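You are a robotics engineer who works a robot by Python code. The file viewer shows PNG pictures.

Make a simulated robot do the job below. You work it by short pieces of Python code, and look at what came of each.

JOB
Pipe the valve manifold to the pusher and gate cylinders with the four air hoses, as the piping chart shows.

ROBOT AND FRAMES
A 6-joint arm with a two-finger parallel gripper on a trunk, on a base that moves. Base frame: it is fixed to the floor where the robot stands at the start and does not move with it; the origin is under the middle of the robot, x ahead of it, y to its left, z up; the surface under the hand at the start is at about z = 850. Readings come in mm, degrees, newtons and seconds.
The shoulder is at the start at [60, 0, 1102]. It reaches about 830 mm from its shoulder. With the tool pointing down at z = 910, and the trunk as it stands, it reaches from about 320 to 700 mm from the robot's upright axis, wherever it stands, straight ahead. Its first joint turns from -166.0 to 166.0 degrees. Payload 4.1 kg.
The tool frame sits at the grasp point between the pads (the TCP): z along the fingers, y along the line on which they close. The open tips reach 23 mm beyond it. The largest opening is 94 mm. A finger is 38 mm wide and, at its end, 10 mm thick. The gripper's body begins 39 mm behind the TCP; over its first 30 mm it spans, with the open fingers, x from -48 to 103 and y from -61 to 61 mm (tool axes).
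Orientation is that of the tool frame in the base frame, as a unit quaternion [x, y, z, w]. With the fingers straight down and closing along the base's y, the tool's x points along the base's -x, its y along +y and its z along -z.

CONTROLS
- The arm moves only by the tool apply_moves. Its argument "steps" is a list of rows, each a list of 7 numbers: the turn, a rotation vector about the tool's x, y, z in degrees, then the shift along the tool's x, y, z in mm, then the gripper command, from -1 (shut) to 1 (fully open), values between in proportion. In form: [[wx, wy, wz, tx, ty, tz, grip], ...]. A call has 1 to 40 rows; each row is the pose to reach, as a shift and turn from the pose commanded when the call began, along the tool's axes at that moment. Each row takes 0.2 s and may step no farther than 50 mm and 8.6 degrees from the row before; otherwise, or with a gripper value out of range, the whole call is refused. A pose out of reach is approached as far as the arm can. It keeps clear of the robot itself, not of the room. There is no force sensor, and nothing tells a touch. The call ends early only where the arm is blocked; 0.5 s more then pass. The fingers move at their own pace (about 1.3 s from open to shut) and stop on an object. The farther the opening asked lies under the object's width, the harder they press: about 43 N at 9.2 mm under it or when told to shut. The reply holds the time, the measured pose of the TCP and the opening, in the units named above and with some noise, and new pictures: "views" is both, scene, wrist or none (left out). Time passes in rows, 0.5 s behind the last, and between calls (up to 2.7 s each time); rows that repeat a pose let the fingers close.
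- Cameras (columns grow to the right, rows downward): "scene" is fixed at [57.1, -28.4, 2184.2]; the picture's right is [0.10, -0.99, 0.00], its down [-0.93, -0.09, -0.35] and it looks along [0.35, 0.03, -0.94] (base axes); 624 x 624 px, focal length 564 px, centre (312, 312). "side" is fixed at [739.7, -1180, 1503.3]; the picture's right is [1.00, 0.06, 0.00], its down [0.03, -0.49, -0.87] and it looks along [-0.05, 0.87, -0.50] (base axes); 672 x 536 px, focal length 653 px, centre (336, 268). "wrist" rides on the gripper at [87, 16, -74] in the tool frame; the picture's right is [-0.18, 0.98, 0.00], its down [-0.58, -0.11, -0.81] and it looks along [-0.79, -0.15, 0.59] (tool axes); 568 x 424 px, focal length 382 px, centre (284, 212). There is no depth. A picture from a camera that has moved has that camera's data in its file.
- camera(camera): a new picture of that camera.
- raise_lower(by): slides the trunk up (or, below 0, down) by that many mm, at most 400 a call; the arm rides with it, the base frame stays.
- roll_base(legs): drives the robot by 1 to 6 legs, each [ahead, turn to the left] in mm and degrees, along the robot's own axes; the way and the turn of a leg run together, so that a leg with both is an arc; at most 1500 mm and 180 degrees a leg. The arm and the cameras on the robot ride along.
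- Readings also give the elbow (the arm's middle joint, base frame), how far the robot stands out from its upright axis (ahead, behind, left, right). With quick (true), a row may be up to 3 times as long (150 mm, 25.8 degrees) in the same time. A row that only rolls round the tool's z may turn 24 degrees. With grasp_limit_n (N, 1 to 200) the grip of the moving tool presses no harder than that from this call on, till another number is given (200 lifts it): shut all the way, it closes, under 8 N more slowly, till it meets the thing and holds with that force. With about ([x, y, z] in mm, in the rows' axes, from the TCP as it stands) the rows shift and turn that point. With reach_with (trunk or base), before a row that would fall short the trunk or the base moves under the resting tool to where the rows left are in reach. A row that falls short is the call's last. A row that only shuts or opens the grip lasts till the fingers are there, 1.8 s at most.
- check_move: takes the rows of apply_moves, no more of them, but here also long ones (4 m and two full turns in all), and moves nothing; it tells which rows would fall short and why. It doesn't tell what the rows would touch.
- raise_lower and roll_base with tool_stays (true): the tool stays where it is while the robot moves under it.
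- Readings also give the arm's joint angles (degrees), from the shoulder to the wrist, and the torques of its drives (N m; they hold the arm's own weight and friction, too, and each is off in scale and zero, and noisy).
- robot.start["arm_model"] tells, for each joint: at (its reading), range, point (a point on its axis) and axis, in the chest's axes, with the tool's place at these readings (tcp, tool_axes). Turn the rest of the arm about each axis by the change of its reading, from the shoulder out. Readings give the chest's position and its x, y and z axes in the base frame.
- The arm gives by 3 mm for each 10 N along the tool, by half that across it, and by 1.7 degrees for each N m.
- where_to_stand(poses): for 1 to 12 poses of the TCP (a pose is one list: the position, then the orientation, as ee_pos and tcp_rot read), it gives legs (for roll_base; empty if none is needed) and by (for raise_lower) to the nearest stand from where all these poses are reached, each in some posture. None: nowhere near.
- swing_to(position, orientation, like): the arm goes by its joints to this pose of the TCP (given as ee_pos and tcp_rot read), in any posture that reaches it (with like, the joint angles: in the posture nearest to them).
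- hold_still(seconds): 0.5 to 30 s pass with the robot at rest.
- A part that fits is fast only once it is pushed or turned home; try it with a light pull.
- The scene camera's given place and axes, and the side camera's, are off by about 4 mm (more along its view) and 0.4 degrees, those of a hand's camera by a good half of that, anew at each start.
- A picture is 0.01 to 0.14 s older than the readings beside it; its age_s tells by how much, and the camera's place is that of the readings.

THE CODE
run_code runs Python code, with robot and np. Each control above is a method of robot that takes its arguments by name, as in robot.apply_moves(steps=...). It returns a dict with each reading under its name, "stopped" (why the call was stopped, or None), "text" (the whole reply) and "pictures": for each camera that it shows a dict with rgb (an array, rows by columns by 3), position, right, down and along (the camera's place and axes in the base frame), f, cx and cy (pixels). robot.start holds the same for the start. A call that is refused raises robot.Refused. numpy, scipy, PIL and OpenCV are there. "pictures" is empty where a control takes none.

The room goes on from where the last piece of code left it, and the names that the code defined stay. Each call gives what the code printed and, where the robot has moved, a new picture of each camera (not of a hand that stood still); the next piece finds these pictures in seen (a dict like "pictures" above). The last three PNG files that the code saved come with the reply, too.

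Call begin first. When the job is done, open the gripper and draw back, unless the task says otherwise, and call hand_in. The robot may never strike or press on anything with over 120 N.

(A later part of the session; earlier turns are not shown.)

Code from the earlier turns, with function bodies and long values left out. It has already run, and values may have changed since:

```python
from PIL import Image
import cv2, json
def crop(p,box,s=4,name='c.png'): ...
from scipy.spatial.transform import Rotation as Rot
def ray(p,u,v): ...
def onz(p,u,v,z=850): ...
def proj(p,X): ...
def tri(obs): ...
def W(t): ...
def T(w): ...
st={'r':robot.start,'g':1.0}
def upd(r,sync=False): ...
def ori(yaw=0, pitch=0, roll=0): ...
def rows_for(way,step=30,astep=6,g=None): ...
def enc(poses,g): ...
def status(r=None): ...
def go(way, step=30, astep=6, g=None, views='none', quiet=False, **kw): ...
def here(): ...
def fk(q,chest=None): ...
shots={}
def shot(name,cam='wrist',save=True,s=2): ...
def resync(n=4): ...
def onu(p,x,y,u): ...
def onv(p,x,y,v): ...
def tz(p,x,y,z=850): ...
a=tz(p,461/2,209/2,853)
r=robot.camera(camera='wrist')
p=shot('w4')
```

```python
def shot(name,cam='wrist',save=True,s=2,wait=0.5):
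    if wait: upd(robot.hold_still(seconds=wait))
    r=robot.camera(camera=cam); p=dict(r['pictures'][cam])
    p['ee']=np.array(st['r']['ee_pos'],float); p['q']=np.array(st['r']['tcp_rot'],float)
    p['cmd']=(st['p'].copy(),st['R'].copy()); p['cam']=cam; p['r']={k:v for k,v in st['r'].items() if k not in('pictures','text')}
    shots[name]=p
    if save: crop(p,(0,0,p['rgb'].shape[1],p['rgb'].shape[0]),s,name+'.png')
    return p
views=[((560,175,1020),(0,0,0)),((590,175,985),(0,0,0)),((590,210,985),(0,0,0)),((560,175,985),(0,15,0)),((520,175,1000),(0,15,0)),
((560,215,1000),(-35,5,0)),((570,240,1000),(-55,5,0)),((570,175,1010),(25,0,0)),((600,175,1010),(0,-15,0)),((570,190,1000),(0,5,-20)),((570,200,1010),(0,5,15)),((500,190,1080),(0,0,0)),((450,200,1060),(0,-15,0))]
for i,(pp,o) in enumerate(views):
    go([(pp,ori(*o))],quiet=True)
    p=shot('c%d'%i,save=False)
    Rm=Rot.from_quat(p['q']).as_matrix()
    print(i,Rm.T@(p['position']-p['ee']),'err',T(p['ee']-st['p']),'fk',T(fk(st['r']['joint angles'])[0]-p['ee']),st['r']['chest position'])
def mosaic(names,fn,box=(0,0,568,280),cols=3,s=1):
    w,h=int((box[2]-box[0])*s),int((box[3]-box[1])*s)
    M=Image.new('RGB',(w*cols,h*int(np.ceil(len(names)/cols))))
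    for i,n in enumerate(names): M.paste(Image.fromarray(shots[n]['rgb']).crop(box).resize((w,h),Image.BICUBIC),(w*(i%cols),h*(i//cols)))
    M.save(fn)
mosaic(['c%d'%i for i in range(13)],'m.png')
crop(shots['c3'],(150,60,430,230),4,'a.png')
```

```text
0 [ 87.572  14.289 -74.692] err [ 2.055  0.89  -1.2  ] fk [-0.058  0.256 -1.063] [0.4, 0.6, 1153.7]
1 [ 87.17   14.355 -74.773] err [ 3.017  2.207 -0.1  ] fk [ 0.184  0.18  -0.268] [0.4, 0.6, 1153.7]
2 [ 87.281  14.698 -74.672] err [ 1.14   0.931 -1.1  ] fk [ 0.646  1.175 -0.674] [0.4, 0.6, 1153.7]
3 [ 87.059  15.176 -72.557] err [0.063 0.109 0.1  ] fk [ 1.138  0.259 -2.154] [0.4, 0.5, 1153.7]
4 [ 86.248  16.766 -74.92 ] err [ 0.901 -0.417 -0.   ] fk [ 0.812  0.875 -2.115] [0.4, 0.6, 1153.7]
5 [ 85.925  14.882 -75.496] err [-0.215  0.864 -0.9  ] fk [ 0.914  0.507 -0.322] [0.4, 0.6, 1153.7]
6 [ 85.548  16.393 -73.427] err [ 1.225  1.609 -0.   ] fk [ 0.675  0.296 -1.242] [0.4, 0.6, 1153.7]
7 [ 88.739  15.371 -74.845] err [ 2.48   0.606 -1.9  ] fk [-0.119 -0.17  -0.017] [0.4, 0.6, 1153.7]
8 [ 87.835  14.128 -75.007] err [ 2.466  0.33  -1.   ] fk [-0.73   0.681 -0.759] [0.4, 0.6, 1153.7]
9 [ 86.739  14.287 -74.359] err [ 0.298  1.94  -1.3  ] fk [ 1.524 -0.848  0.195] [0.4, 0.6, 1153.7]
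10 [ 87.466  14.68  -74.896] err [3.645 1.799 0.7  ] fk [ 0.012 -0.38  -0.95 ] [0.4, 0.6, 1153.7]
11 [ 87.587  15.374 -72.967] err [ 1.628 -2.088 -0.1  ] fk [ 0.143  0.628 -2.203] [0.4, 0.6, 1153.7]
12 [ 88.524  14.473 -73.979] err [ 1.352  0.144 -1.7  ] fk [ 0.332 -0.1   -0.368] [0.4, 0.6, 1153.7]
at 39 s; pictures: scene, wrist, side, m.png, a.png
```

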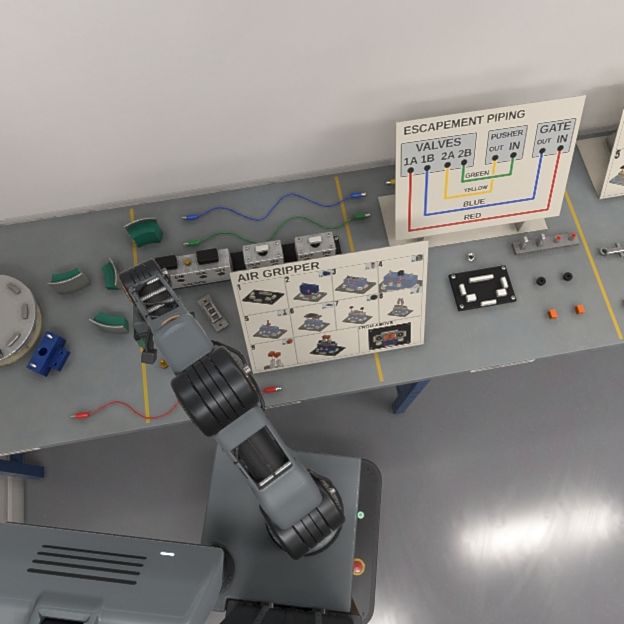

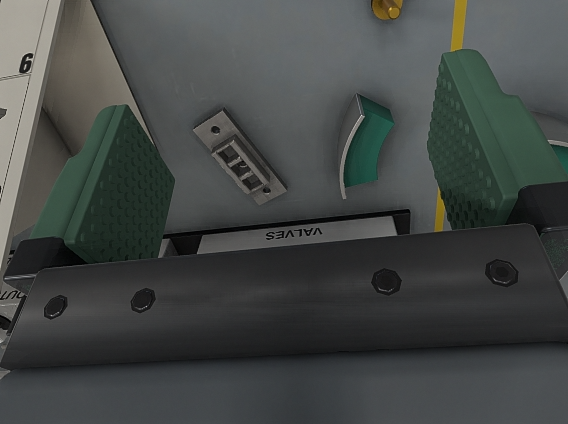

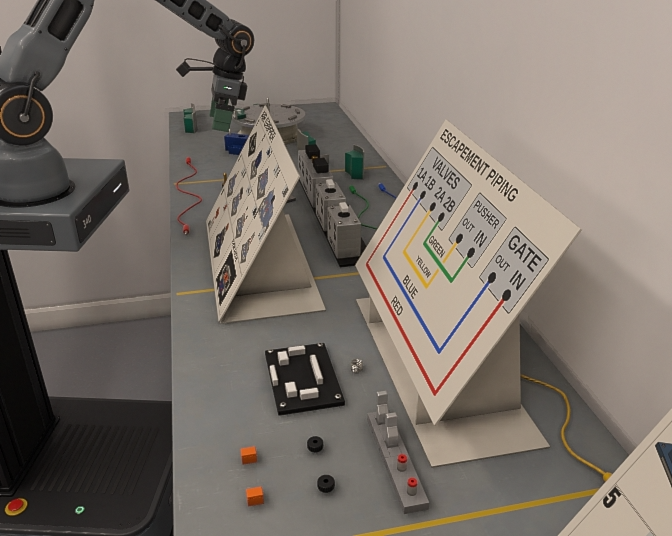

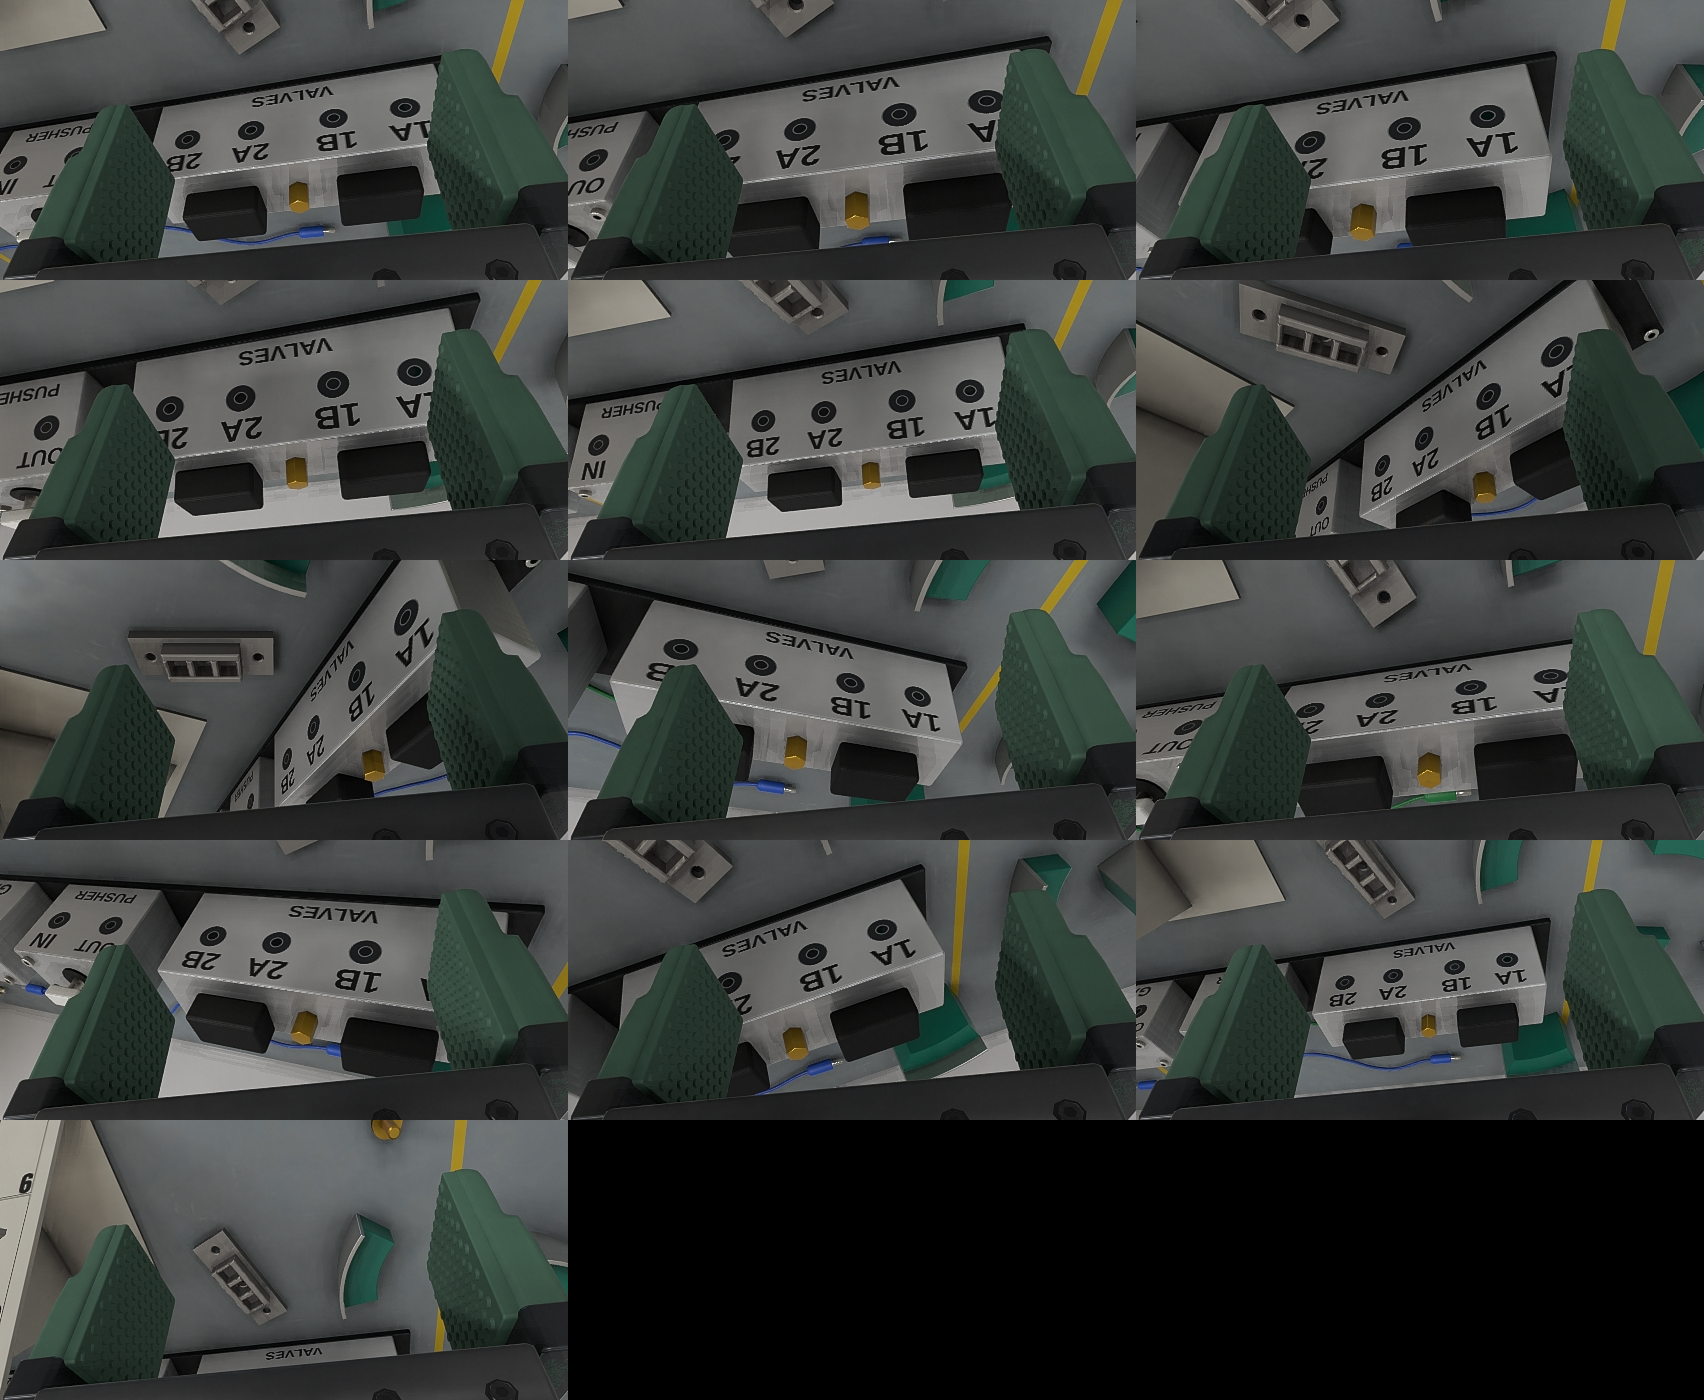

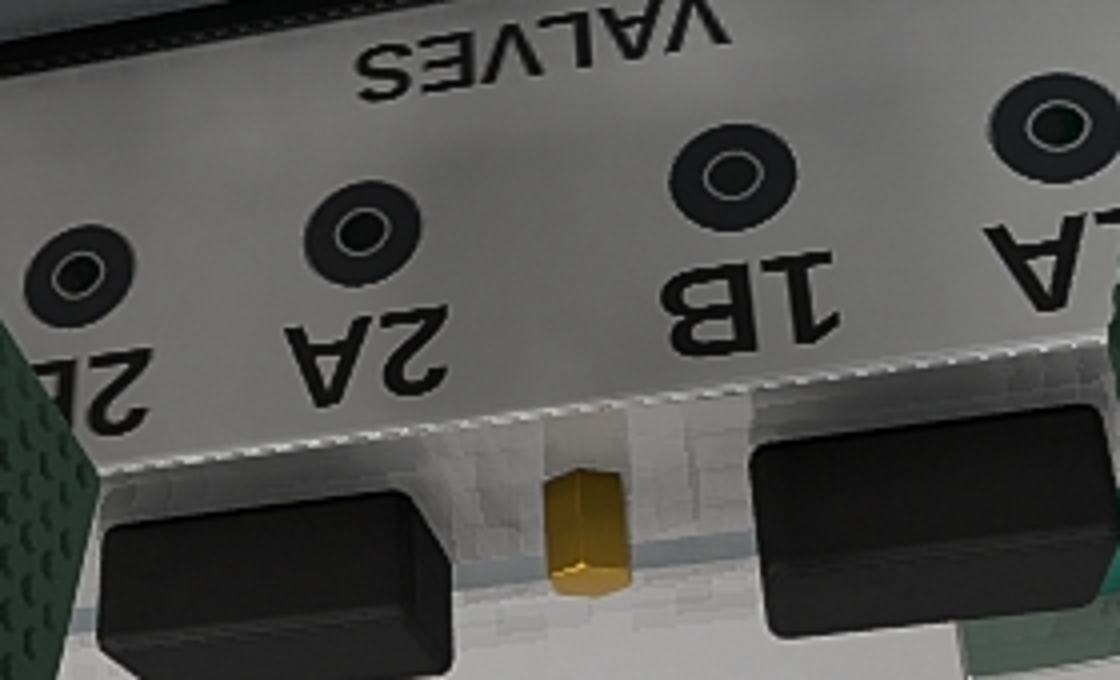

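```python
from scipy.ndimage import map_coordinates
from scipy.optimize import least_squares
def gray(p): return p['rgb'].astype(float).mean(2)
def samp(p,Xt,img=None):
    uv=proj(p,W(Xt.reshape(-1,3))); img=gray(p) if img is None else img
    return map_coordinates(img,[uv[:,1]-0.5,uv[:,0]-0.5],order=1,cval=np.nan).reshape(Xt.shape[:-1])
def findport(p,X0,search=7,R=9.0):
    X0=np.array(X0,float); img=gray(p)
    if (W(X0)-p['position'])@p['along']<10: return None
    a=np.linspace(0,2*np.pi,48,endpoint=False); E=np.stack([0*a,np.cos(a),np.sin(a)],1)
    gs=np.arange(-search,search+.1,0.5); C=np.array([[0,i,j] for i in gs for j in gs])+X0
    inn=samp(p,C[:,None]+E*(R-1.5),img); out=samp(p,C[:,None]+E*(R+1.5),img)
    sc=np.nanmean(np.clip(np.nan_to_num(out-inn),-60,60),1); c=C[np.argmax(sc)]
    for it in range(3):
        rr=np.arange(R-2.6,R+2.61,0.1); pr=samp(p,c+E[:,None]*rr[None,:,None],img)
        lo=pr[:,:6].mean(1);hi=pr[:,-6:].mean(1)
        ok=(hi-lo>0.6*np.nanpercentile(hi-lo,80))&(hi-lo>20)
        if ok.sum()<30: return None
        fr=(pr-lo[:,None])/(hi-lo)[:,None]; re=rr[-1]+0.05-0.1*fr.sum(1)
        A=np.c_[E[:,1:],np.ones(len(a))]
        for k in range(2):
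            s=np.linalg.lstsq(A[ok],re[ok],rcond=None)[0]; res=re-A@s; ok=ok&(np.abs(res)<max(0.3,2.5*res[ok].std()))
        c=c+[0,s[0],s[1]]
    return dict(X=c,uv=proj(p,W(c)),R=s[2],n=ok.sum(),sd=res[ok].std())
PORT={'1A':[641,242,898],'1B':[641,196,898],'2A':[641,140,898],'2B':[641,95,898],'PO':[641,9,898],'PI':[641,-42,898]}
obs=[]
for n in ['c%d'%i for i in range(12)]:
    for k,X in PORT.items():
        f=findport(shots[n],X)
        if f and f['n']>=38: obs.append((n,k,f['uv'])); print(n,k,f['X'],round(f['R'],2),f['n'],round(f['sd'],2))
```

```text
c0 1A [641.    237.019 899.098] 9.05 48 0.08
c0 1B [641.    192.134 898.974] 9.02 48 0.07
c0 2A [641.    137.379 898.795] 9.03 48 0.08
c0 2B [641.     92.638 898.663] 9.0 48 0.09
c0 PI [641.    -41.438 898.298] 8.97 44 0.09
c1 1B [641.    191.915 897.174] 9.06 48 0.08
c1 2A [641.    137.05  897.139] 9.08 48 0.05
c1 PO [641.      7.532 896.967] 9.07 48 0.07
numpy/lib/_nanfunctions_impl.py:1406: RuntimeWarning: All-NaN slice encountered
  return _nanquantile_unchecked(
c2 1A [641.    236.287 897.815] 9.05 48 0.08
c2 1B [641.    191.289 897.835] 9.06 48 0.07
c2 2A [641.    136.449 897.951] 9.06 41 0.08
c3 1A [641.    237.166 897.391] 9.03 44 0.07
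c3 1B [641.    192.347 897.301] 9.02 48 0.07
c3 2A [641.    137.717 897.198] 9.03 48 0.07
c3 2B [641.     93.067 897.111] 9.02 48 0.04
c3 PO [641.      8.831 896.982] 9.0 48 0.07
c4 1A [641.    237.559 899.82 ] 9.02 48 0.05
c4 1B [641.    192.849 899.686] 9.01 48 0.04
c4 2A [641.    138.205 899.51 ] 9.03 48 0.07
c4 2B [641.     93.559 899.356] 9.01 48 0.06
c4 PI [641.    -40.359 898.978] 8.99 48 0.07
c5 1A [641.    237.877 899.04 ] 9.01 43 0.07
c5 1B [641.    193.145 898.817] 8.99 48 0.08
c5 2A [641.    138.466 898.528] 8.97 48 0.08
c5 2B [641.     93.828 898.373] 8.93 48 0.14
c5 PO [641.      9.371 897.918] 8.89 48 0.19
c6 1A [641.    240.273 901.761] 8.77 48 0.09
c6 1B [641.    196.508 901.616] 8.73 46 0.12
c6 2A [641.    143.121 901.432] 8.66 48 0.2
c6 2B [641.     99.466 901.244] 8.72 47 0.17
c7 1A [641.    236.61  896.995] 9.09 48 0.08
c7 1B [641.    191.505 896.899] 9.1 48 0.08
c7 2A [641.    136.465 896.834] 9.11 48 0.06
c7 2B [641.     91.473 896.777] 9.09 48 0.05
c8 1A [641.    236.834 899.357] 9.02 38 0.15
c8 1B [641.    192.034 899.131] 9.0 47 0.14
c8 2A [641.    137.322 898.943] 8.99 48 0.13
c8 2B [641.     92.628 898.782] 8.93 38 0.19
c9 1B [641.    192.213 897.538] 9.06 48 0.05
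c9 2A [641.    137.322 897.339] 9.06 48 0.08
c9 2B [641.     92.443 897.158] 9.04 48 0.08
c9 PO [641.      7.703 896.907] 9.03 48 0.09
c9 PI [641.    -42.155 896.728] 9.03 47 0.09
c10 1A [641.    237.888 899.918] 9.0 48 0.07
c10 1B [641.    193.276 899.935] 9.0 48 0.06
c11 1A [641.    237.663 896.227] 9.02 48 0.14
c11 1B [641.    192.553 895.983] 9.08 46 0.13
c11 2A [641.    137.404 895.725] 9.01 48 0.14
c11 2B [641.     92.315 895.526] 9.04 46 0.13
at 39 s; pictures: none, as the robot has not moved
```

```python
import warnings; warnings.filterwarnings('ignore')
RES=0.25
def rect(p,v0,v1,z0,z1,u=641,res=RES,img=None):
    vv,zz=np.meshgrid(np.arange(v1,v0,-res),np.arange(z1,z0,-res))
    return samp(p,np.stack([0*vv+u,vv,zz],-1),img)
ims=[np.nan_to_num(rect(shots[n],-80,280,850,950)) for n in ['c4','c3','c9']]
Image.fromarray(np.clip(np.vstack(ims)*1.5,0,255).astype(np.uint8)).save('a.png')
```

```text
at 39 s; pictures: a.png
```

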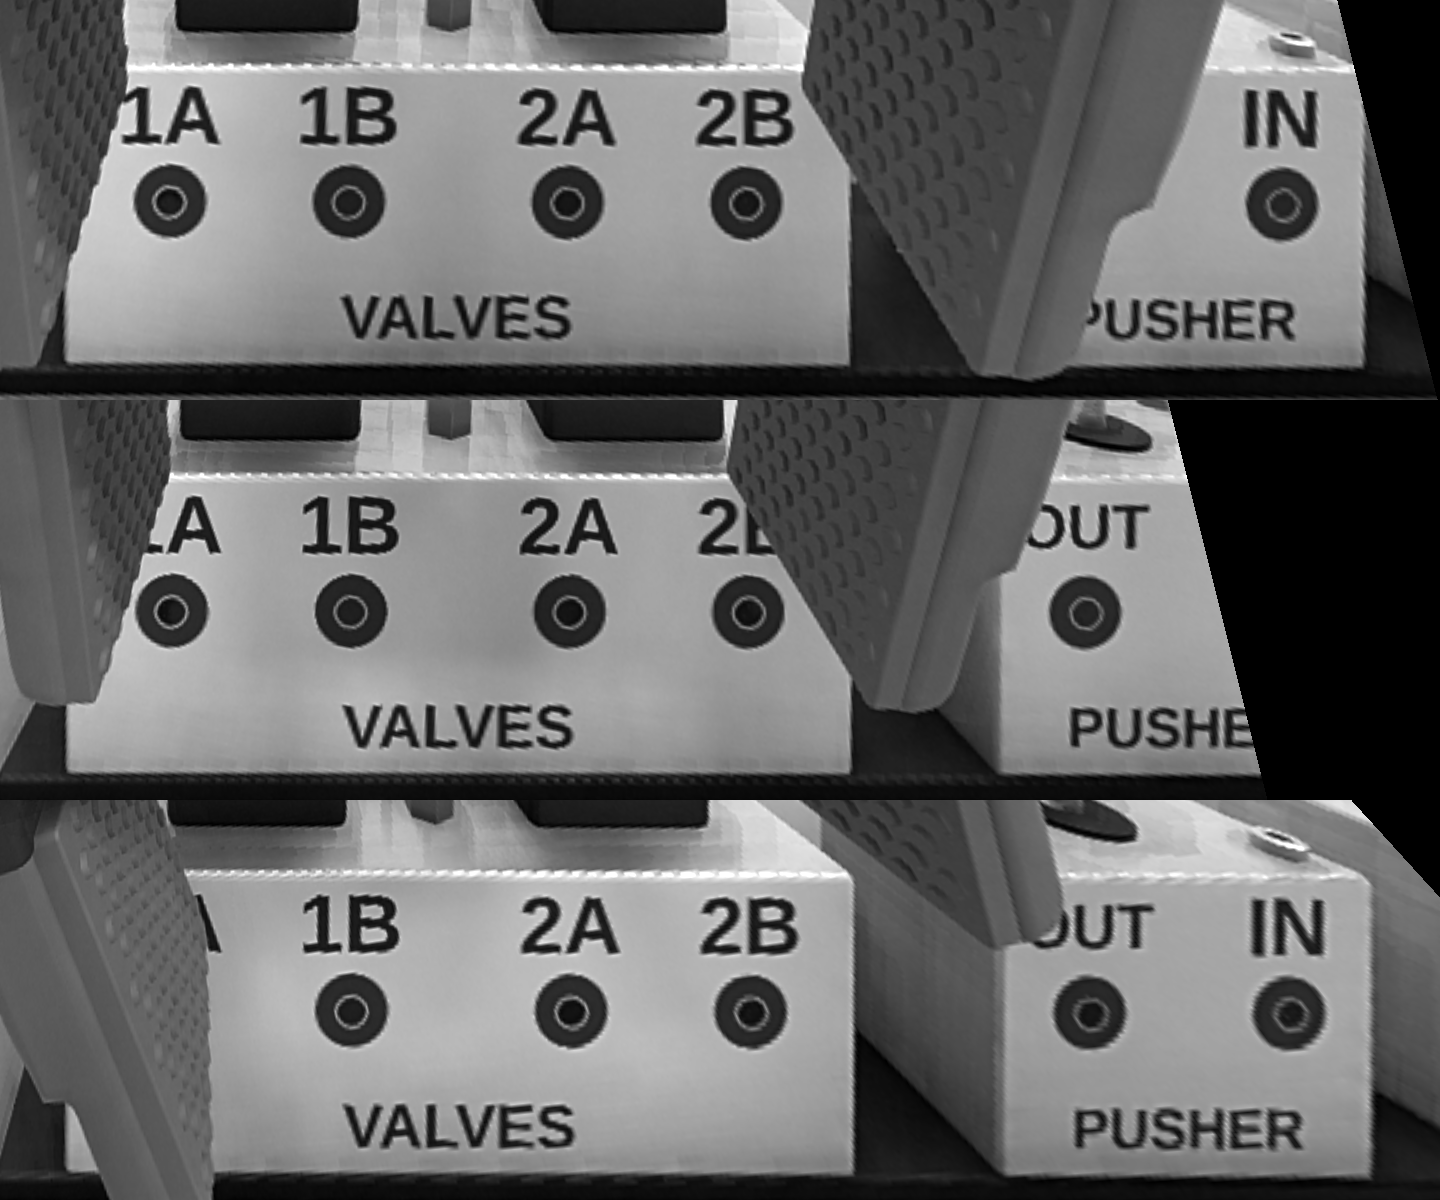

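```python
LAB={}
def addlab(name,src,v,z,hw,hh):
    LAB[name]=dict(X=np.array([641,v,z]),hw=hw,hh=hh,t=rect(shots[src],v-hw,v+hw,z-hh,z+hh).astype(np.float32))
for nm,x,y,hw,hh in [('lA',196,117,7,9),('l1B',348,117,14,9),('l2A',567,117,14,9),('l2B',745,117,14,9),('lVAL',395,316,15,8),('lVES',515,316,15,8),('lIN',1280,118,11,9),('lHER',1240,320,15,7)]:
    addlab(nm,'c4',280-x/4,950-y/4,hw,hh)
def findlab(p,k,X0=None,s=7,thr=0.85):
    L=LAB[k];X=L['X'] if X0 is None else X0
    if (W(X)-p['position'])@p['along']<10: return None
    im=rect(p,X[1]-L['hw']-s,X[1]+L['hw']+s,X[2]-L['hh']-s,X[2]+L['hh']+s,u=X[0])
    im=np.nan_to_num(im).astype(np.float32)
    m=cv2.matchTemplate(im,L['t'],cv2.TM_CCOEFF_NORMED); j,i=np.unravel_index(m.argmax(),m.shape)
    if m.max()<thr or min(i,j)==0 or i==m.shape[1]-1 or j==m.shape[0]-1: return None
    di=0.5*(m[j,i-1]-m[j,i+1])/(m[j,i-1]-2*m[j,i]+m[j,i+1]);dj=0.5*(m[j-1,i]-m[j+1,i])/(m[j-1,i]-2*m[j,i]+m[j+1,i])
    Xf=np.array([X[0],X[1]+s-(i+di)*RES,X[2]+s-(j+dj)*RES]); return dict(X=Xf,uv=proj(p,W(Xf)),sc=m.max())
obs=[o for o in obs if o[1] in PORT]
names=['c%d'%i for i in range(12)]
for n in names:
    for k in LAB:
        f=findlab(shots[n],k,thr=0.9)
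        if f: obs.append((n,k,f['uv']))
print(len(obs))
# nominal mount
def camR(p):
    M=np.array([p['right'],p['down'],p['along']]).T; U,_,V=np.linalg.svd(M); return U@V
Rn=Rot.from_matrix([Rot.from_quat(shots[n]['q']).as_matrix().T@camR(shots[n]) for n in names]).mean().as_matrix()
tn=np.mean([Rot.from_quat(shots[n]['q']).as_matrix().T@(shots[n]['position']-shots[n]['ee']) for n in names],0)
print(Rn.T,tn)
keys=list(PORT)+list(LAB)
X0=np.array([PORT[k] if k in PORT else LAB[k]['X'] for k in keys],float)
def sources(p):
    Rc=camR(p);Rt=Rc@Rn.T
    f=fk(p['r']['joint angles'],(np.array(p['r']['chest position']),np.array(p['r']['chest axes']).T))
    return dict(cam=(p['position']-Rt@tn,Rt),ee=(p['ee'],Rot.from_quat(p['q']).as_matrix()),fk=(f[0],f[1]),cmd=p['cmd'])
SRC={n:sources(shots[n]) for n in names}
def unpack(x):
    tm=tn+x[:3];Rm=Rn@Rot.from_rotvec(x[3:6]/57.3).as_matrix()
    u0,sl=x[6:8]; L=X0.copy(); L[:,1:]+=x[8:8+2*len(keys)].reshape(-1,2); L[:,0]=641+u0+sl/57.3*(L[:,1]-150)
    y=x[8+2*len(keys):].reshape(-1,6)
    poses={n:(SRC[n]['ee'][0]+y[i,:3],Rot.from_rotvec(y[i,3:]/57.3).as_matrix()@SRC[n]['ee'][1]) for i,n in enumerate(names)}
    return tm,Rm,L,poses
def resid(x,wts):
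    tm,Rm,L,poses=unpack(x);r=[]
    for n,k,uv in obs:
        pt,Rt=poses[n];d=(Rt@Rm).T@(W(L[keys.index(k)])-pt-Rt@tm)
        r+=list((np.array([284,212])+382.2*d[:2]/d[2]-uv)/0.15)
    for n in names:
        for s,(sp,sa) in wts.items():
            r+=list((poses[n][0]-SRC[n][s][0])/sp)+list(Rot.from_matrix(poses[n][1]@SRC[n][s][1].T).as_rotvec()*57.3/sa)
    r+=list(x[:3]/2.5)+list(x[3:6]/0.25)
    return np.array(r)
wts=dict(cam=(0.7,0.15),ee=(0.7,0.15))
sol=least_squares(resid,np.zeros(8+2*len(keys)+6*len(names)),args=(wts,),loss='soft_l1',f_scale=2)
tm,Rm,L,poses=unpack(sol.x)
print('px rms',resid(sol.x,wts)[:2*len(obs)].std()*0.15,'mount',tm,sol.x[:8]);print(dict(zip(keys,L)))
for s in ['cam','ee','fk','cmd']:
    E=np.array([np.r_[T(poses[n][0]-SRC[n][s][0]),T(Rot.from_matrix(poses[n][1]@SRC[n][s][1].T).as_rotvec()*57.3)] for n in names]);print(s,E.mean(0),E.std(0))
    if s in('cmd','fk'): print(E)
```

```text
115
[[-0.184  0.983 -0.   ]
 [-0.582 -0.109 -0.806]
 [-0.792 -0.148  0.592]] [ 87.097  15.033 -74.384]
px rms 0.026155714937096182 mount [ 87.001  14.755 -75.353] [-0.096 -0.278 -0.969 -0.175 -0.118 -0.03   1.795  0.137]
{'1A': array([643.002, 236.665, 898.031]), '1B': array([642.894, 191.423, 898.055]), '2A': array([642.762, 136.218, 898.111]), '2B': array([642.654,  91.134, 898.148]), 'PO': array([642.45 ,   6.09 , 898.244]), 'PI': array([642.33 , -43.856, 898.302]), 'lA': array([642.986, 230.064, 919.19 ]), 'l1B': array([642.894, 191.634, 919.373]), 'l2A': array([642.762, 136.283, 919.572]), 'l2B': array([642.654,  91.317, 919.734]), 'lVAL': array([642.866, 179.651, 869.226]), 'lVES': array([642.793, 149.352, 869.316]), 'lIN': array([642.331, -43.482, 919.991]), 'lHER': array([642.355, -33.433, 869.068])}
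cam [-0.023  0.139 -0.041 -0.006  0.001  0.   ] [0.543 0.405 0.643 0.06  0.059 0.051]
ee [ 0.013 -0.127  0.026  0.005  0.005  0.001] [0.531 0.501 0.568 0.06  0.054 0.042]
fk [-0.416 -0.415  0.991 -0.005 -0.031  0.015] [0.383 0.351 0.411 0.048 0.071 0.056]
[[-0.319 -0.57   0.857 -0.018 -0.032  0.075]
 [-0.251 -0.558  0.814 -0.059 -0.019  0.027]
 [-0.544 -0.54   0.472 -0.015  0.063 -0.022]
 [-0.839 -0.29   1.113  0.009 -0.068 -0.007]
 [-0.801  0.063  1.671 -0.009 -0.041  0.13 ]
 [-0.135 -0.975  1.124 -0.021 -0.135 -0.036]
 [ 0.03  -0.651  1.311 -0.074 -0.04  -0.038]
 [-0.799  0.193  0.786  0.093 -0.006  0.05 ]
 [ 0.421 -0.86   1.282  0.061 -0.078 -0.067]
 [-0.771  0.071  0.248 -0.004 -0.02  -0.015]
 [-0.734 -0.43   0.659 -0.067  0.134 -0.003]
 [-0.246 -0.435  1.555  0.037 -0.127  0.082]]
cmd [ 1.571  0.605 -0.54   0.174 -0.106  0.013] [0.791 0.916 0.608 0.154 0.076 0.112]
[[ 1.678  0.576 -1.407  0.242 -0.038 -0.088]
 [ 2.95   1.829  0.446  0.203 -0.029 -0.133]
 [ 1.243  1.565 -1.302  0.208 -0.053 -0.121]
 [ 0.362  0.079 -0.942  0.157 -0.202 -0.042]
 [ 0.912  0.522 -0.444  0.148 -0.088 -0.046]
 [ 0.564  0.396 -0.099  0.105 -0.286  0.197]
 [ 1.93   1.254  0.069 -0.097 -0.088  0.076]
 [ 1.562  0.629 -1.131  0.233 -0.165  0.1  ]
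 [ 2.156  0.151 -0.477  0.255 -0.044  0.028]
 [ 1.051  1.162 -0.857  0.512 -0.039  0.11 ]
 [ 2.923  0.989  0.409 -0.098 -0.094 -0.101]
 [ 1.525 -1.894 -0.749  0.219 -0.146  0.18 ]]
at 39 s; pictures: none, as the robot has not moved
```

```python
MOUNT=(tm.copy(),Rm.copy()); LM={k:L[i].copy() for i,k in enumerate(keys)}
def fixcam(p):
    # corrected camera from averaged readings
    s=sources(p)
    pt=(s['cam'][0]+s['ee'][0]+2*(s['fk'][0]+W([-0.4,-0.4,1.0])))/4
    Rt=Rot.from_matrix([s[k][1] for k in('cam','ee','fk')]).mean().as_matrix()
    return setcam(p,pt,Rt)
def setcam(p,pt,Rt):
    q=dict(p);Rc=Rt@MOUNT[1]; q['position']=pt+Rt@MOUNT[0];q['right'],q['down'],q['along']=Rc.T;q['tool']=(pt,Rt);return q
def look(name,save=True,s=2):
    p=shot(name,save=save,s=s); shots[name+'_raw']=p; shots[name]=fixcam(p); return shots[name]
go([((400,230,1080),ori(0,-35))]); look('r1')
go([((240,400,1050),ori(-20,0)),((220,420,800),ori(-35,15))]); look('u1')
```

```text
t 40.3 tcp(T) [ 399.883  229.258 1077.7  ] err [-0.117 -0.742 -2.3  ] aerr [-0.39   0.082 -0.281] w 94.2 q [-44.8, 35.5, 0.0, 89.6, 16.5, 86.4, 23.0] stop None
t 44.6 tcp(T) [223.519 423.599 799.9  ] err [ 3.519  3.599 -0.1  ] aerr [-0.081 -0.253  0.182] w 94.2 q [-90.7, 65.0, 0.0, 88.2, -25.6, 34.7, 132.0] stop None
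at 45 s; pictures: scene, wrist, side, r1.png, u1.png
```

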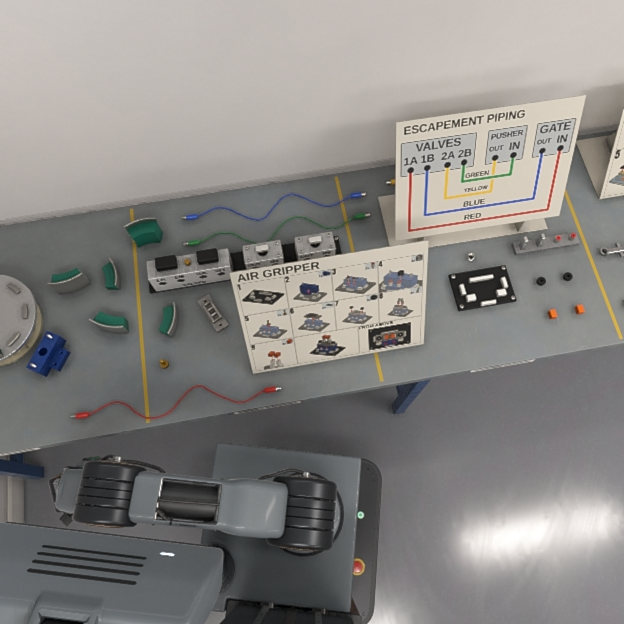

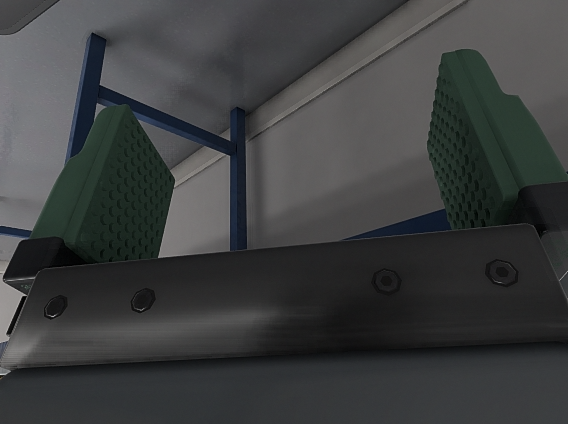

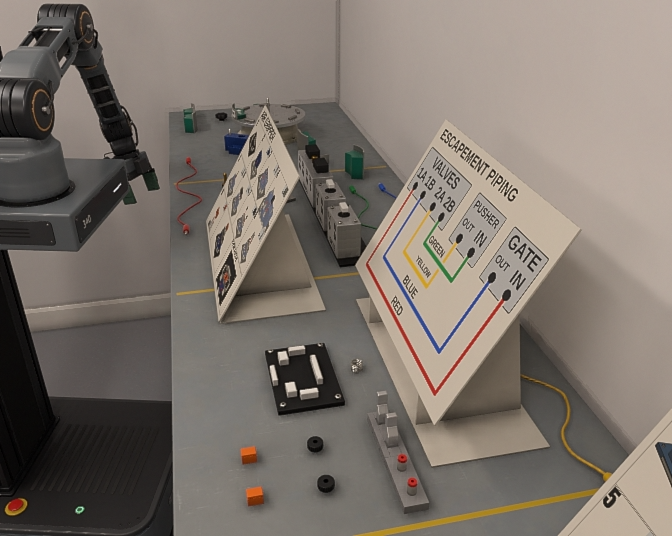

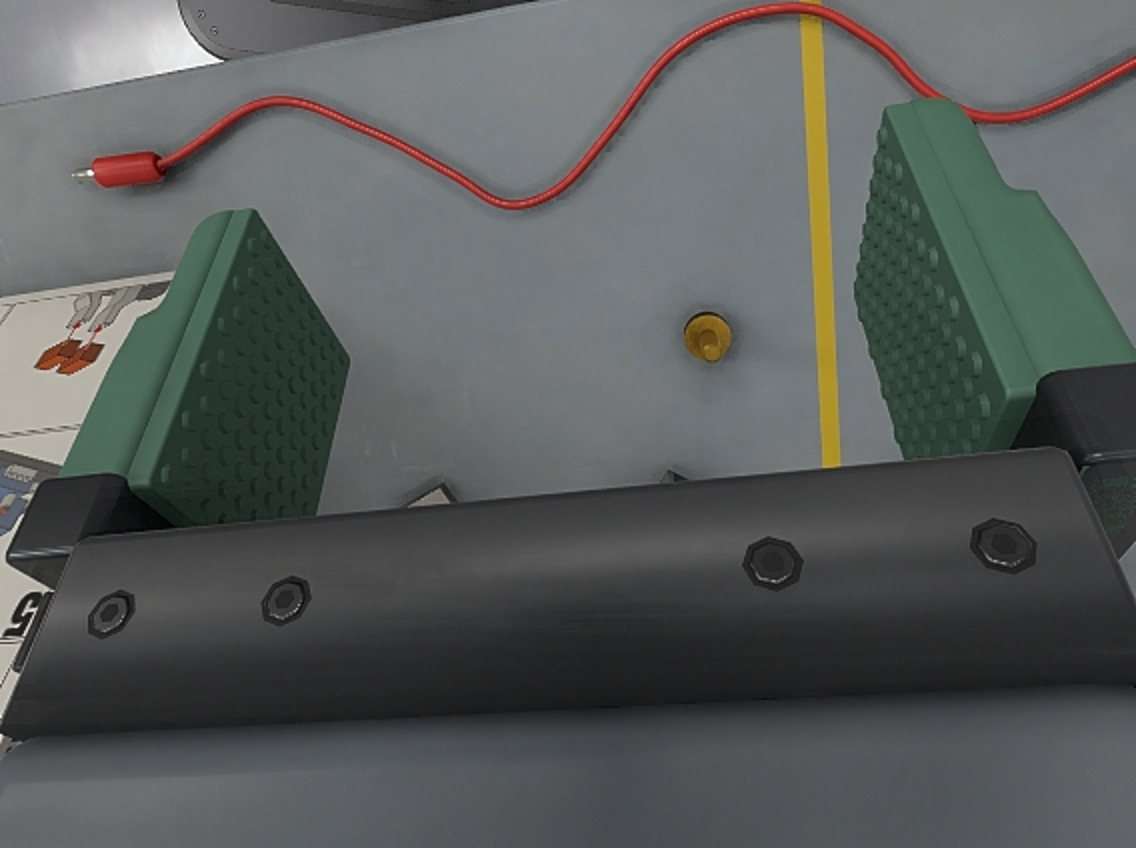

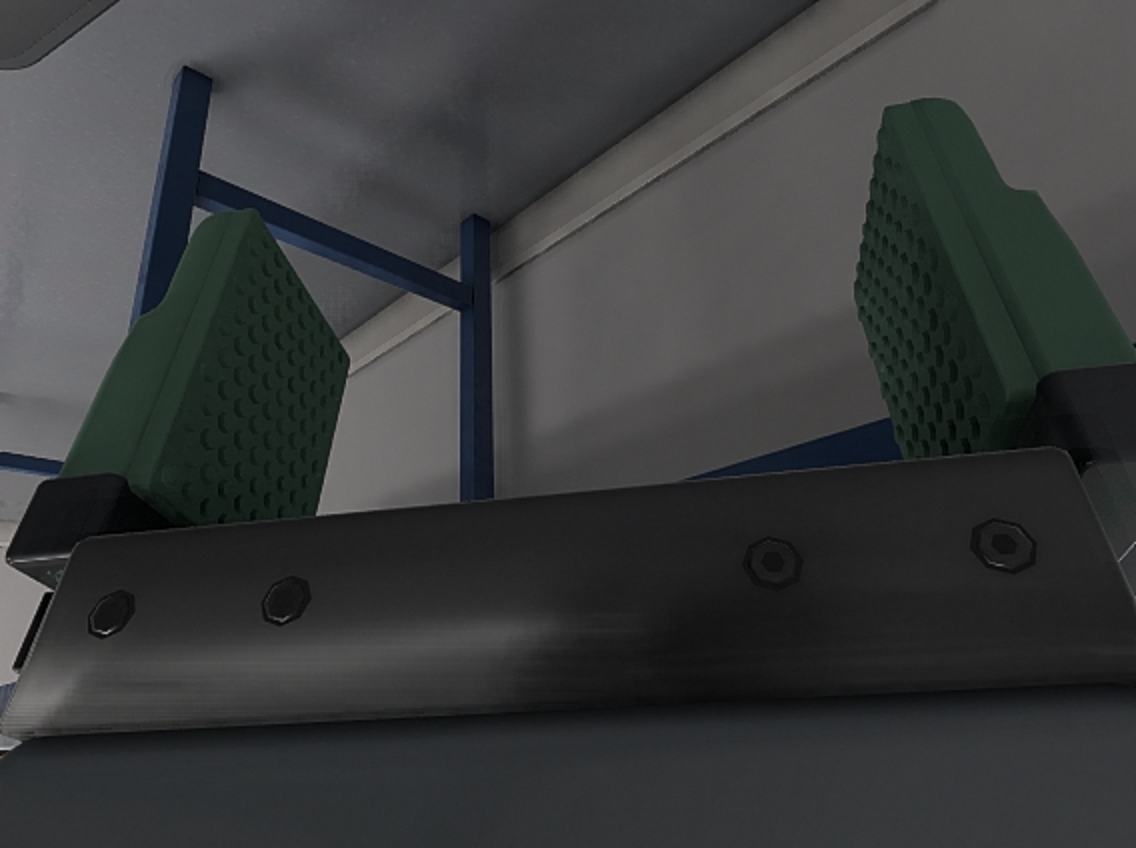

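```python
np.set_printoptions(precision=1,suppress=True,linewidth=150)
def ttri(obs):
    X,e=tri(obs); return T(X),e
u1=shots['u1'];r1=shots['r1']
print('leg',tz(u1,186/2,67/2,0),tz(u1,213/2,80/2,0),tz(u1,474/2,214/2,0),'wall',tz(u1,700/2,85/2,0))
S=seen['scene'];D=seen['side']
print('platform FR',tri([(S,361,459),(D,128,163)]),'FL',onz(S,217,444,1040), 'base',onz(S,380,470,250),onz(S,362,458,250))
print('plug',[tz(r1,x/2,y/2,857) for x,y in[(72,177),(93,175),(160,167),(125,155),(127,186)]])
print('edge',tz(r1,0,103/2),tz(r1,530/2,1),'board bottom',tz(r1,0,297/2),tz(r1,172/2,271/2))
print('brass',ttri([(r1,712/2,350/2),(shots['c12'],394,13)]),tz(r1,707/2,336/2,855))
c12=fixcam(shots['c12']);w1=shots['w1']
print('green top near',ttri([(c12,361,115),(w1,864/2,48/2)]),'far',ttri([(c12,344,198),(w1,827/2,181/2)]), 'base',tz(c12,357,94),tz(c12,392,108))
print('gray',[tz(c12,x,y,855) for x,y in [(193,129),(221,109),(287,189),(259,205)]])
print('5 board',tz(S,600,197),tz(S,578,139),tz(S,624,193))
go([((240,400,1050),ori(-20,0)),((330,300,1250),ori(0,0))])
crop(S,(560,80,624,260),5,'a.png');crop(D,(480,340,672,536),5,'b.png')
```

```text
leg [ 361.9 -400.3    0. ] [ 397.1 -398.9    0. ] [ 852.9 -400.2    0. ] wall [913.1  50.3   0. ]
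platform FR (array([ 234.7,  -86.8, 1070.9]), [[-10.2, -30.9], [-34.4, 6.3]]) FL [ 181.7  174.1 1040. ] base [ 238.1 -236.5  250. ] [ 270.7 -174.5  250. ]
plug [array([341.8,  -9.5, 857. ]), array([342.4,   0.7, 857. ]), array([343.9,  32.8, 857. ]), array([336.7,  18.5, 857. ]), array([349.3,  14.9, 857. ])]
edge [306.2 -36.8 850. ] [306.9 203.8 850. ] board bottom [388.2 -72.5 850. ] [388.4  18.8 850. ]
brass (array([447.1, 259.6, 890.9]), [[-0.1, -0.4], [0.1, 0.6]]) [450. 260. 855.]
green top near (array([513.3, 235.3, 890.9]), [[-0.2, -0.3], [0.2, 0.3]]) far (array([586.6, 217.9, 893.5]), [[0.9, 0.8], [-0.6, -0.5]]) base [514.6 236.6 850. ] [531.2 264.3 850. ]
gray [array([521.6,  94.7, 855. ]), array([507.6, 124.1, 855. ]), array([596.6, 164.6, 855. ]), array([612. , 133.4, 855. ])]
5 board [ 723.3 -963.8  850. ] [ 915.8 -969.4  850. ] [  723.6 -1032.9   850. ]
t 49.0 tcp(T) [ 331.8  298.8 1248.5] err [ 1.8 -1.2 -1.5] aerr [0. 0. 0.] w 94.2 q [-65.0, 8.4, 0.0, 93.2, 0.0, 78.3, 49.0] stop None
at 49 s; pictures: scene, wrist, side, a.png, b.png
```

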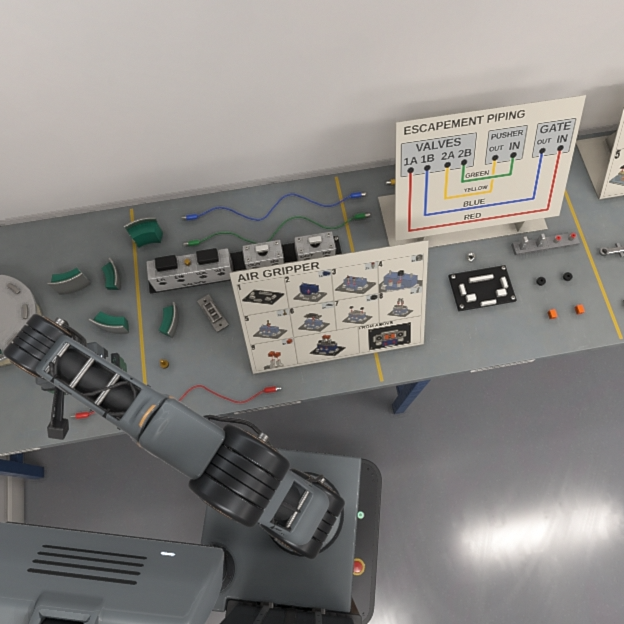

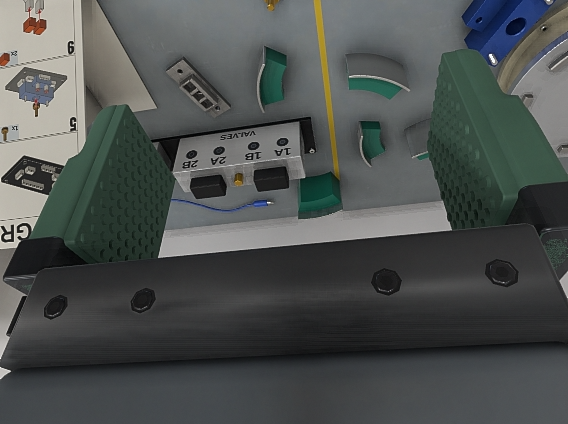

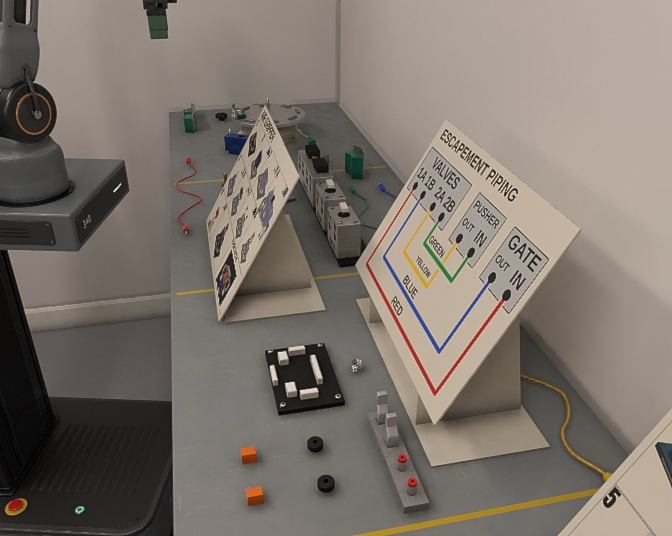

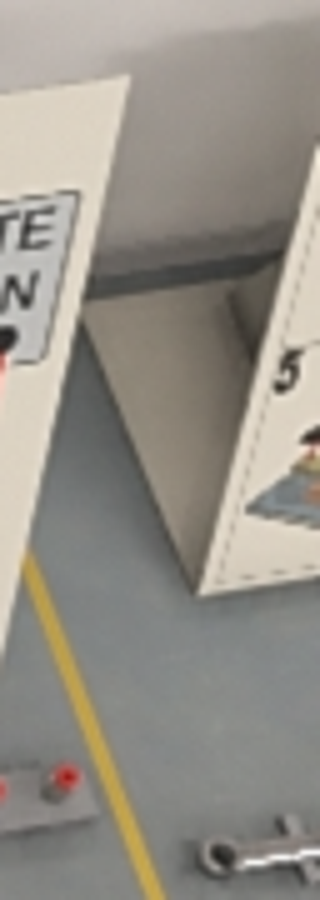

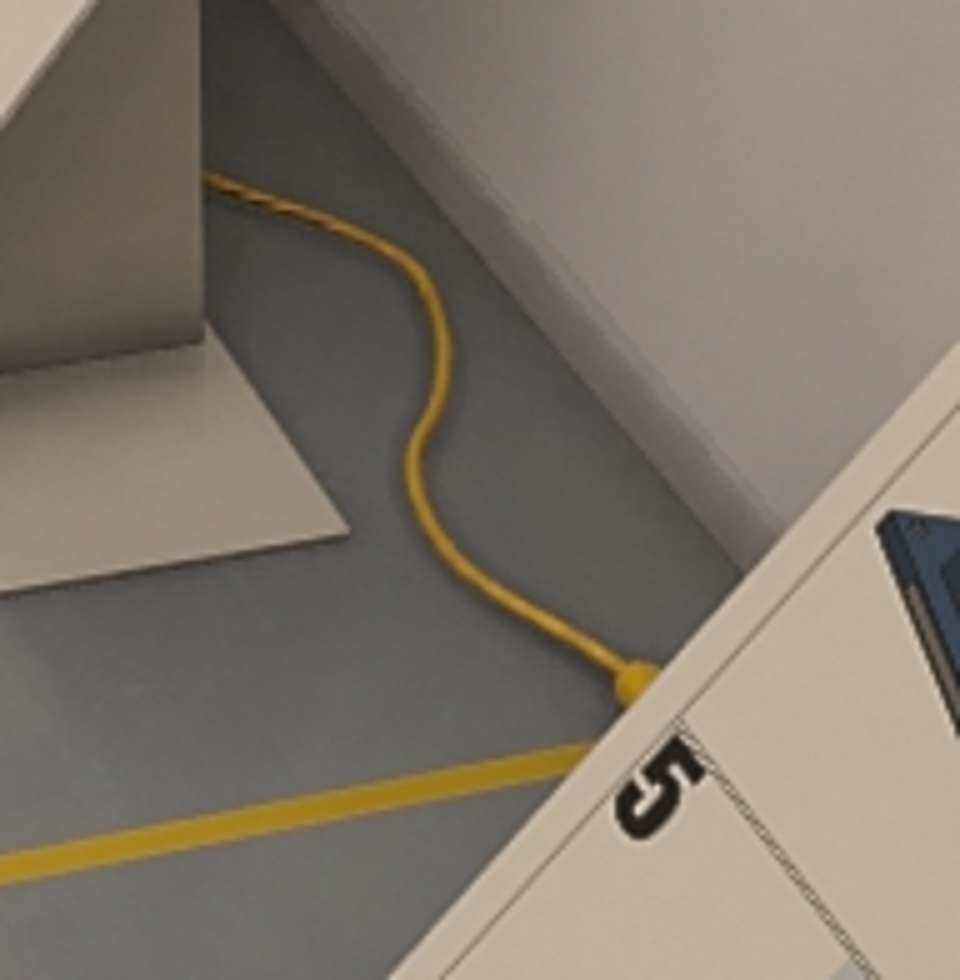

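```python
for n in names: shots[n+'_raw']=shots[n]; shots[n]=setcam(shots[n],*poses[n])
shots['c12_raw']=shots['c12'];shots['c12']=c12
go([((380,-20,1300),ori(0,-12))]); look('b1')
go([((380,-300,1300),ori(0,-12))]); look('b2')
mosaic(['c0','c4','c6','c11','c8','c9'],'m.png',cols=2,s=1.6)
```

```text
t 51.8 tcp(T) [ 380.7  -20.4 1296.5] err [ 0.7 -0.4 -3.5] aerr [-0.4 -0.1 -0.2] w 94.2 q [-15.0, -2.9, 0.0, 98.7, 0.2, 96.0, -1.1] stop None
t 54.7 tcp(T) [ 379.8 -300.3 1297.6] err [-0.2 -0.3 -2.4] aerr [-0.4 -0.2  0. ] w 94.2 q [22.5, 15.8, 0.0, 76.0, -7.0, 97.7, -38.9] stop None
at 55 s; pictures: scene, wrist, side, b1.png, b2.png, m.png
```

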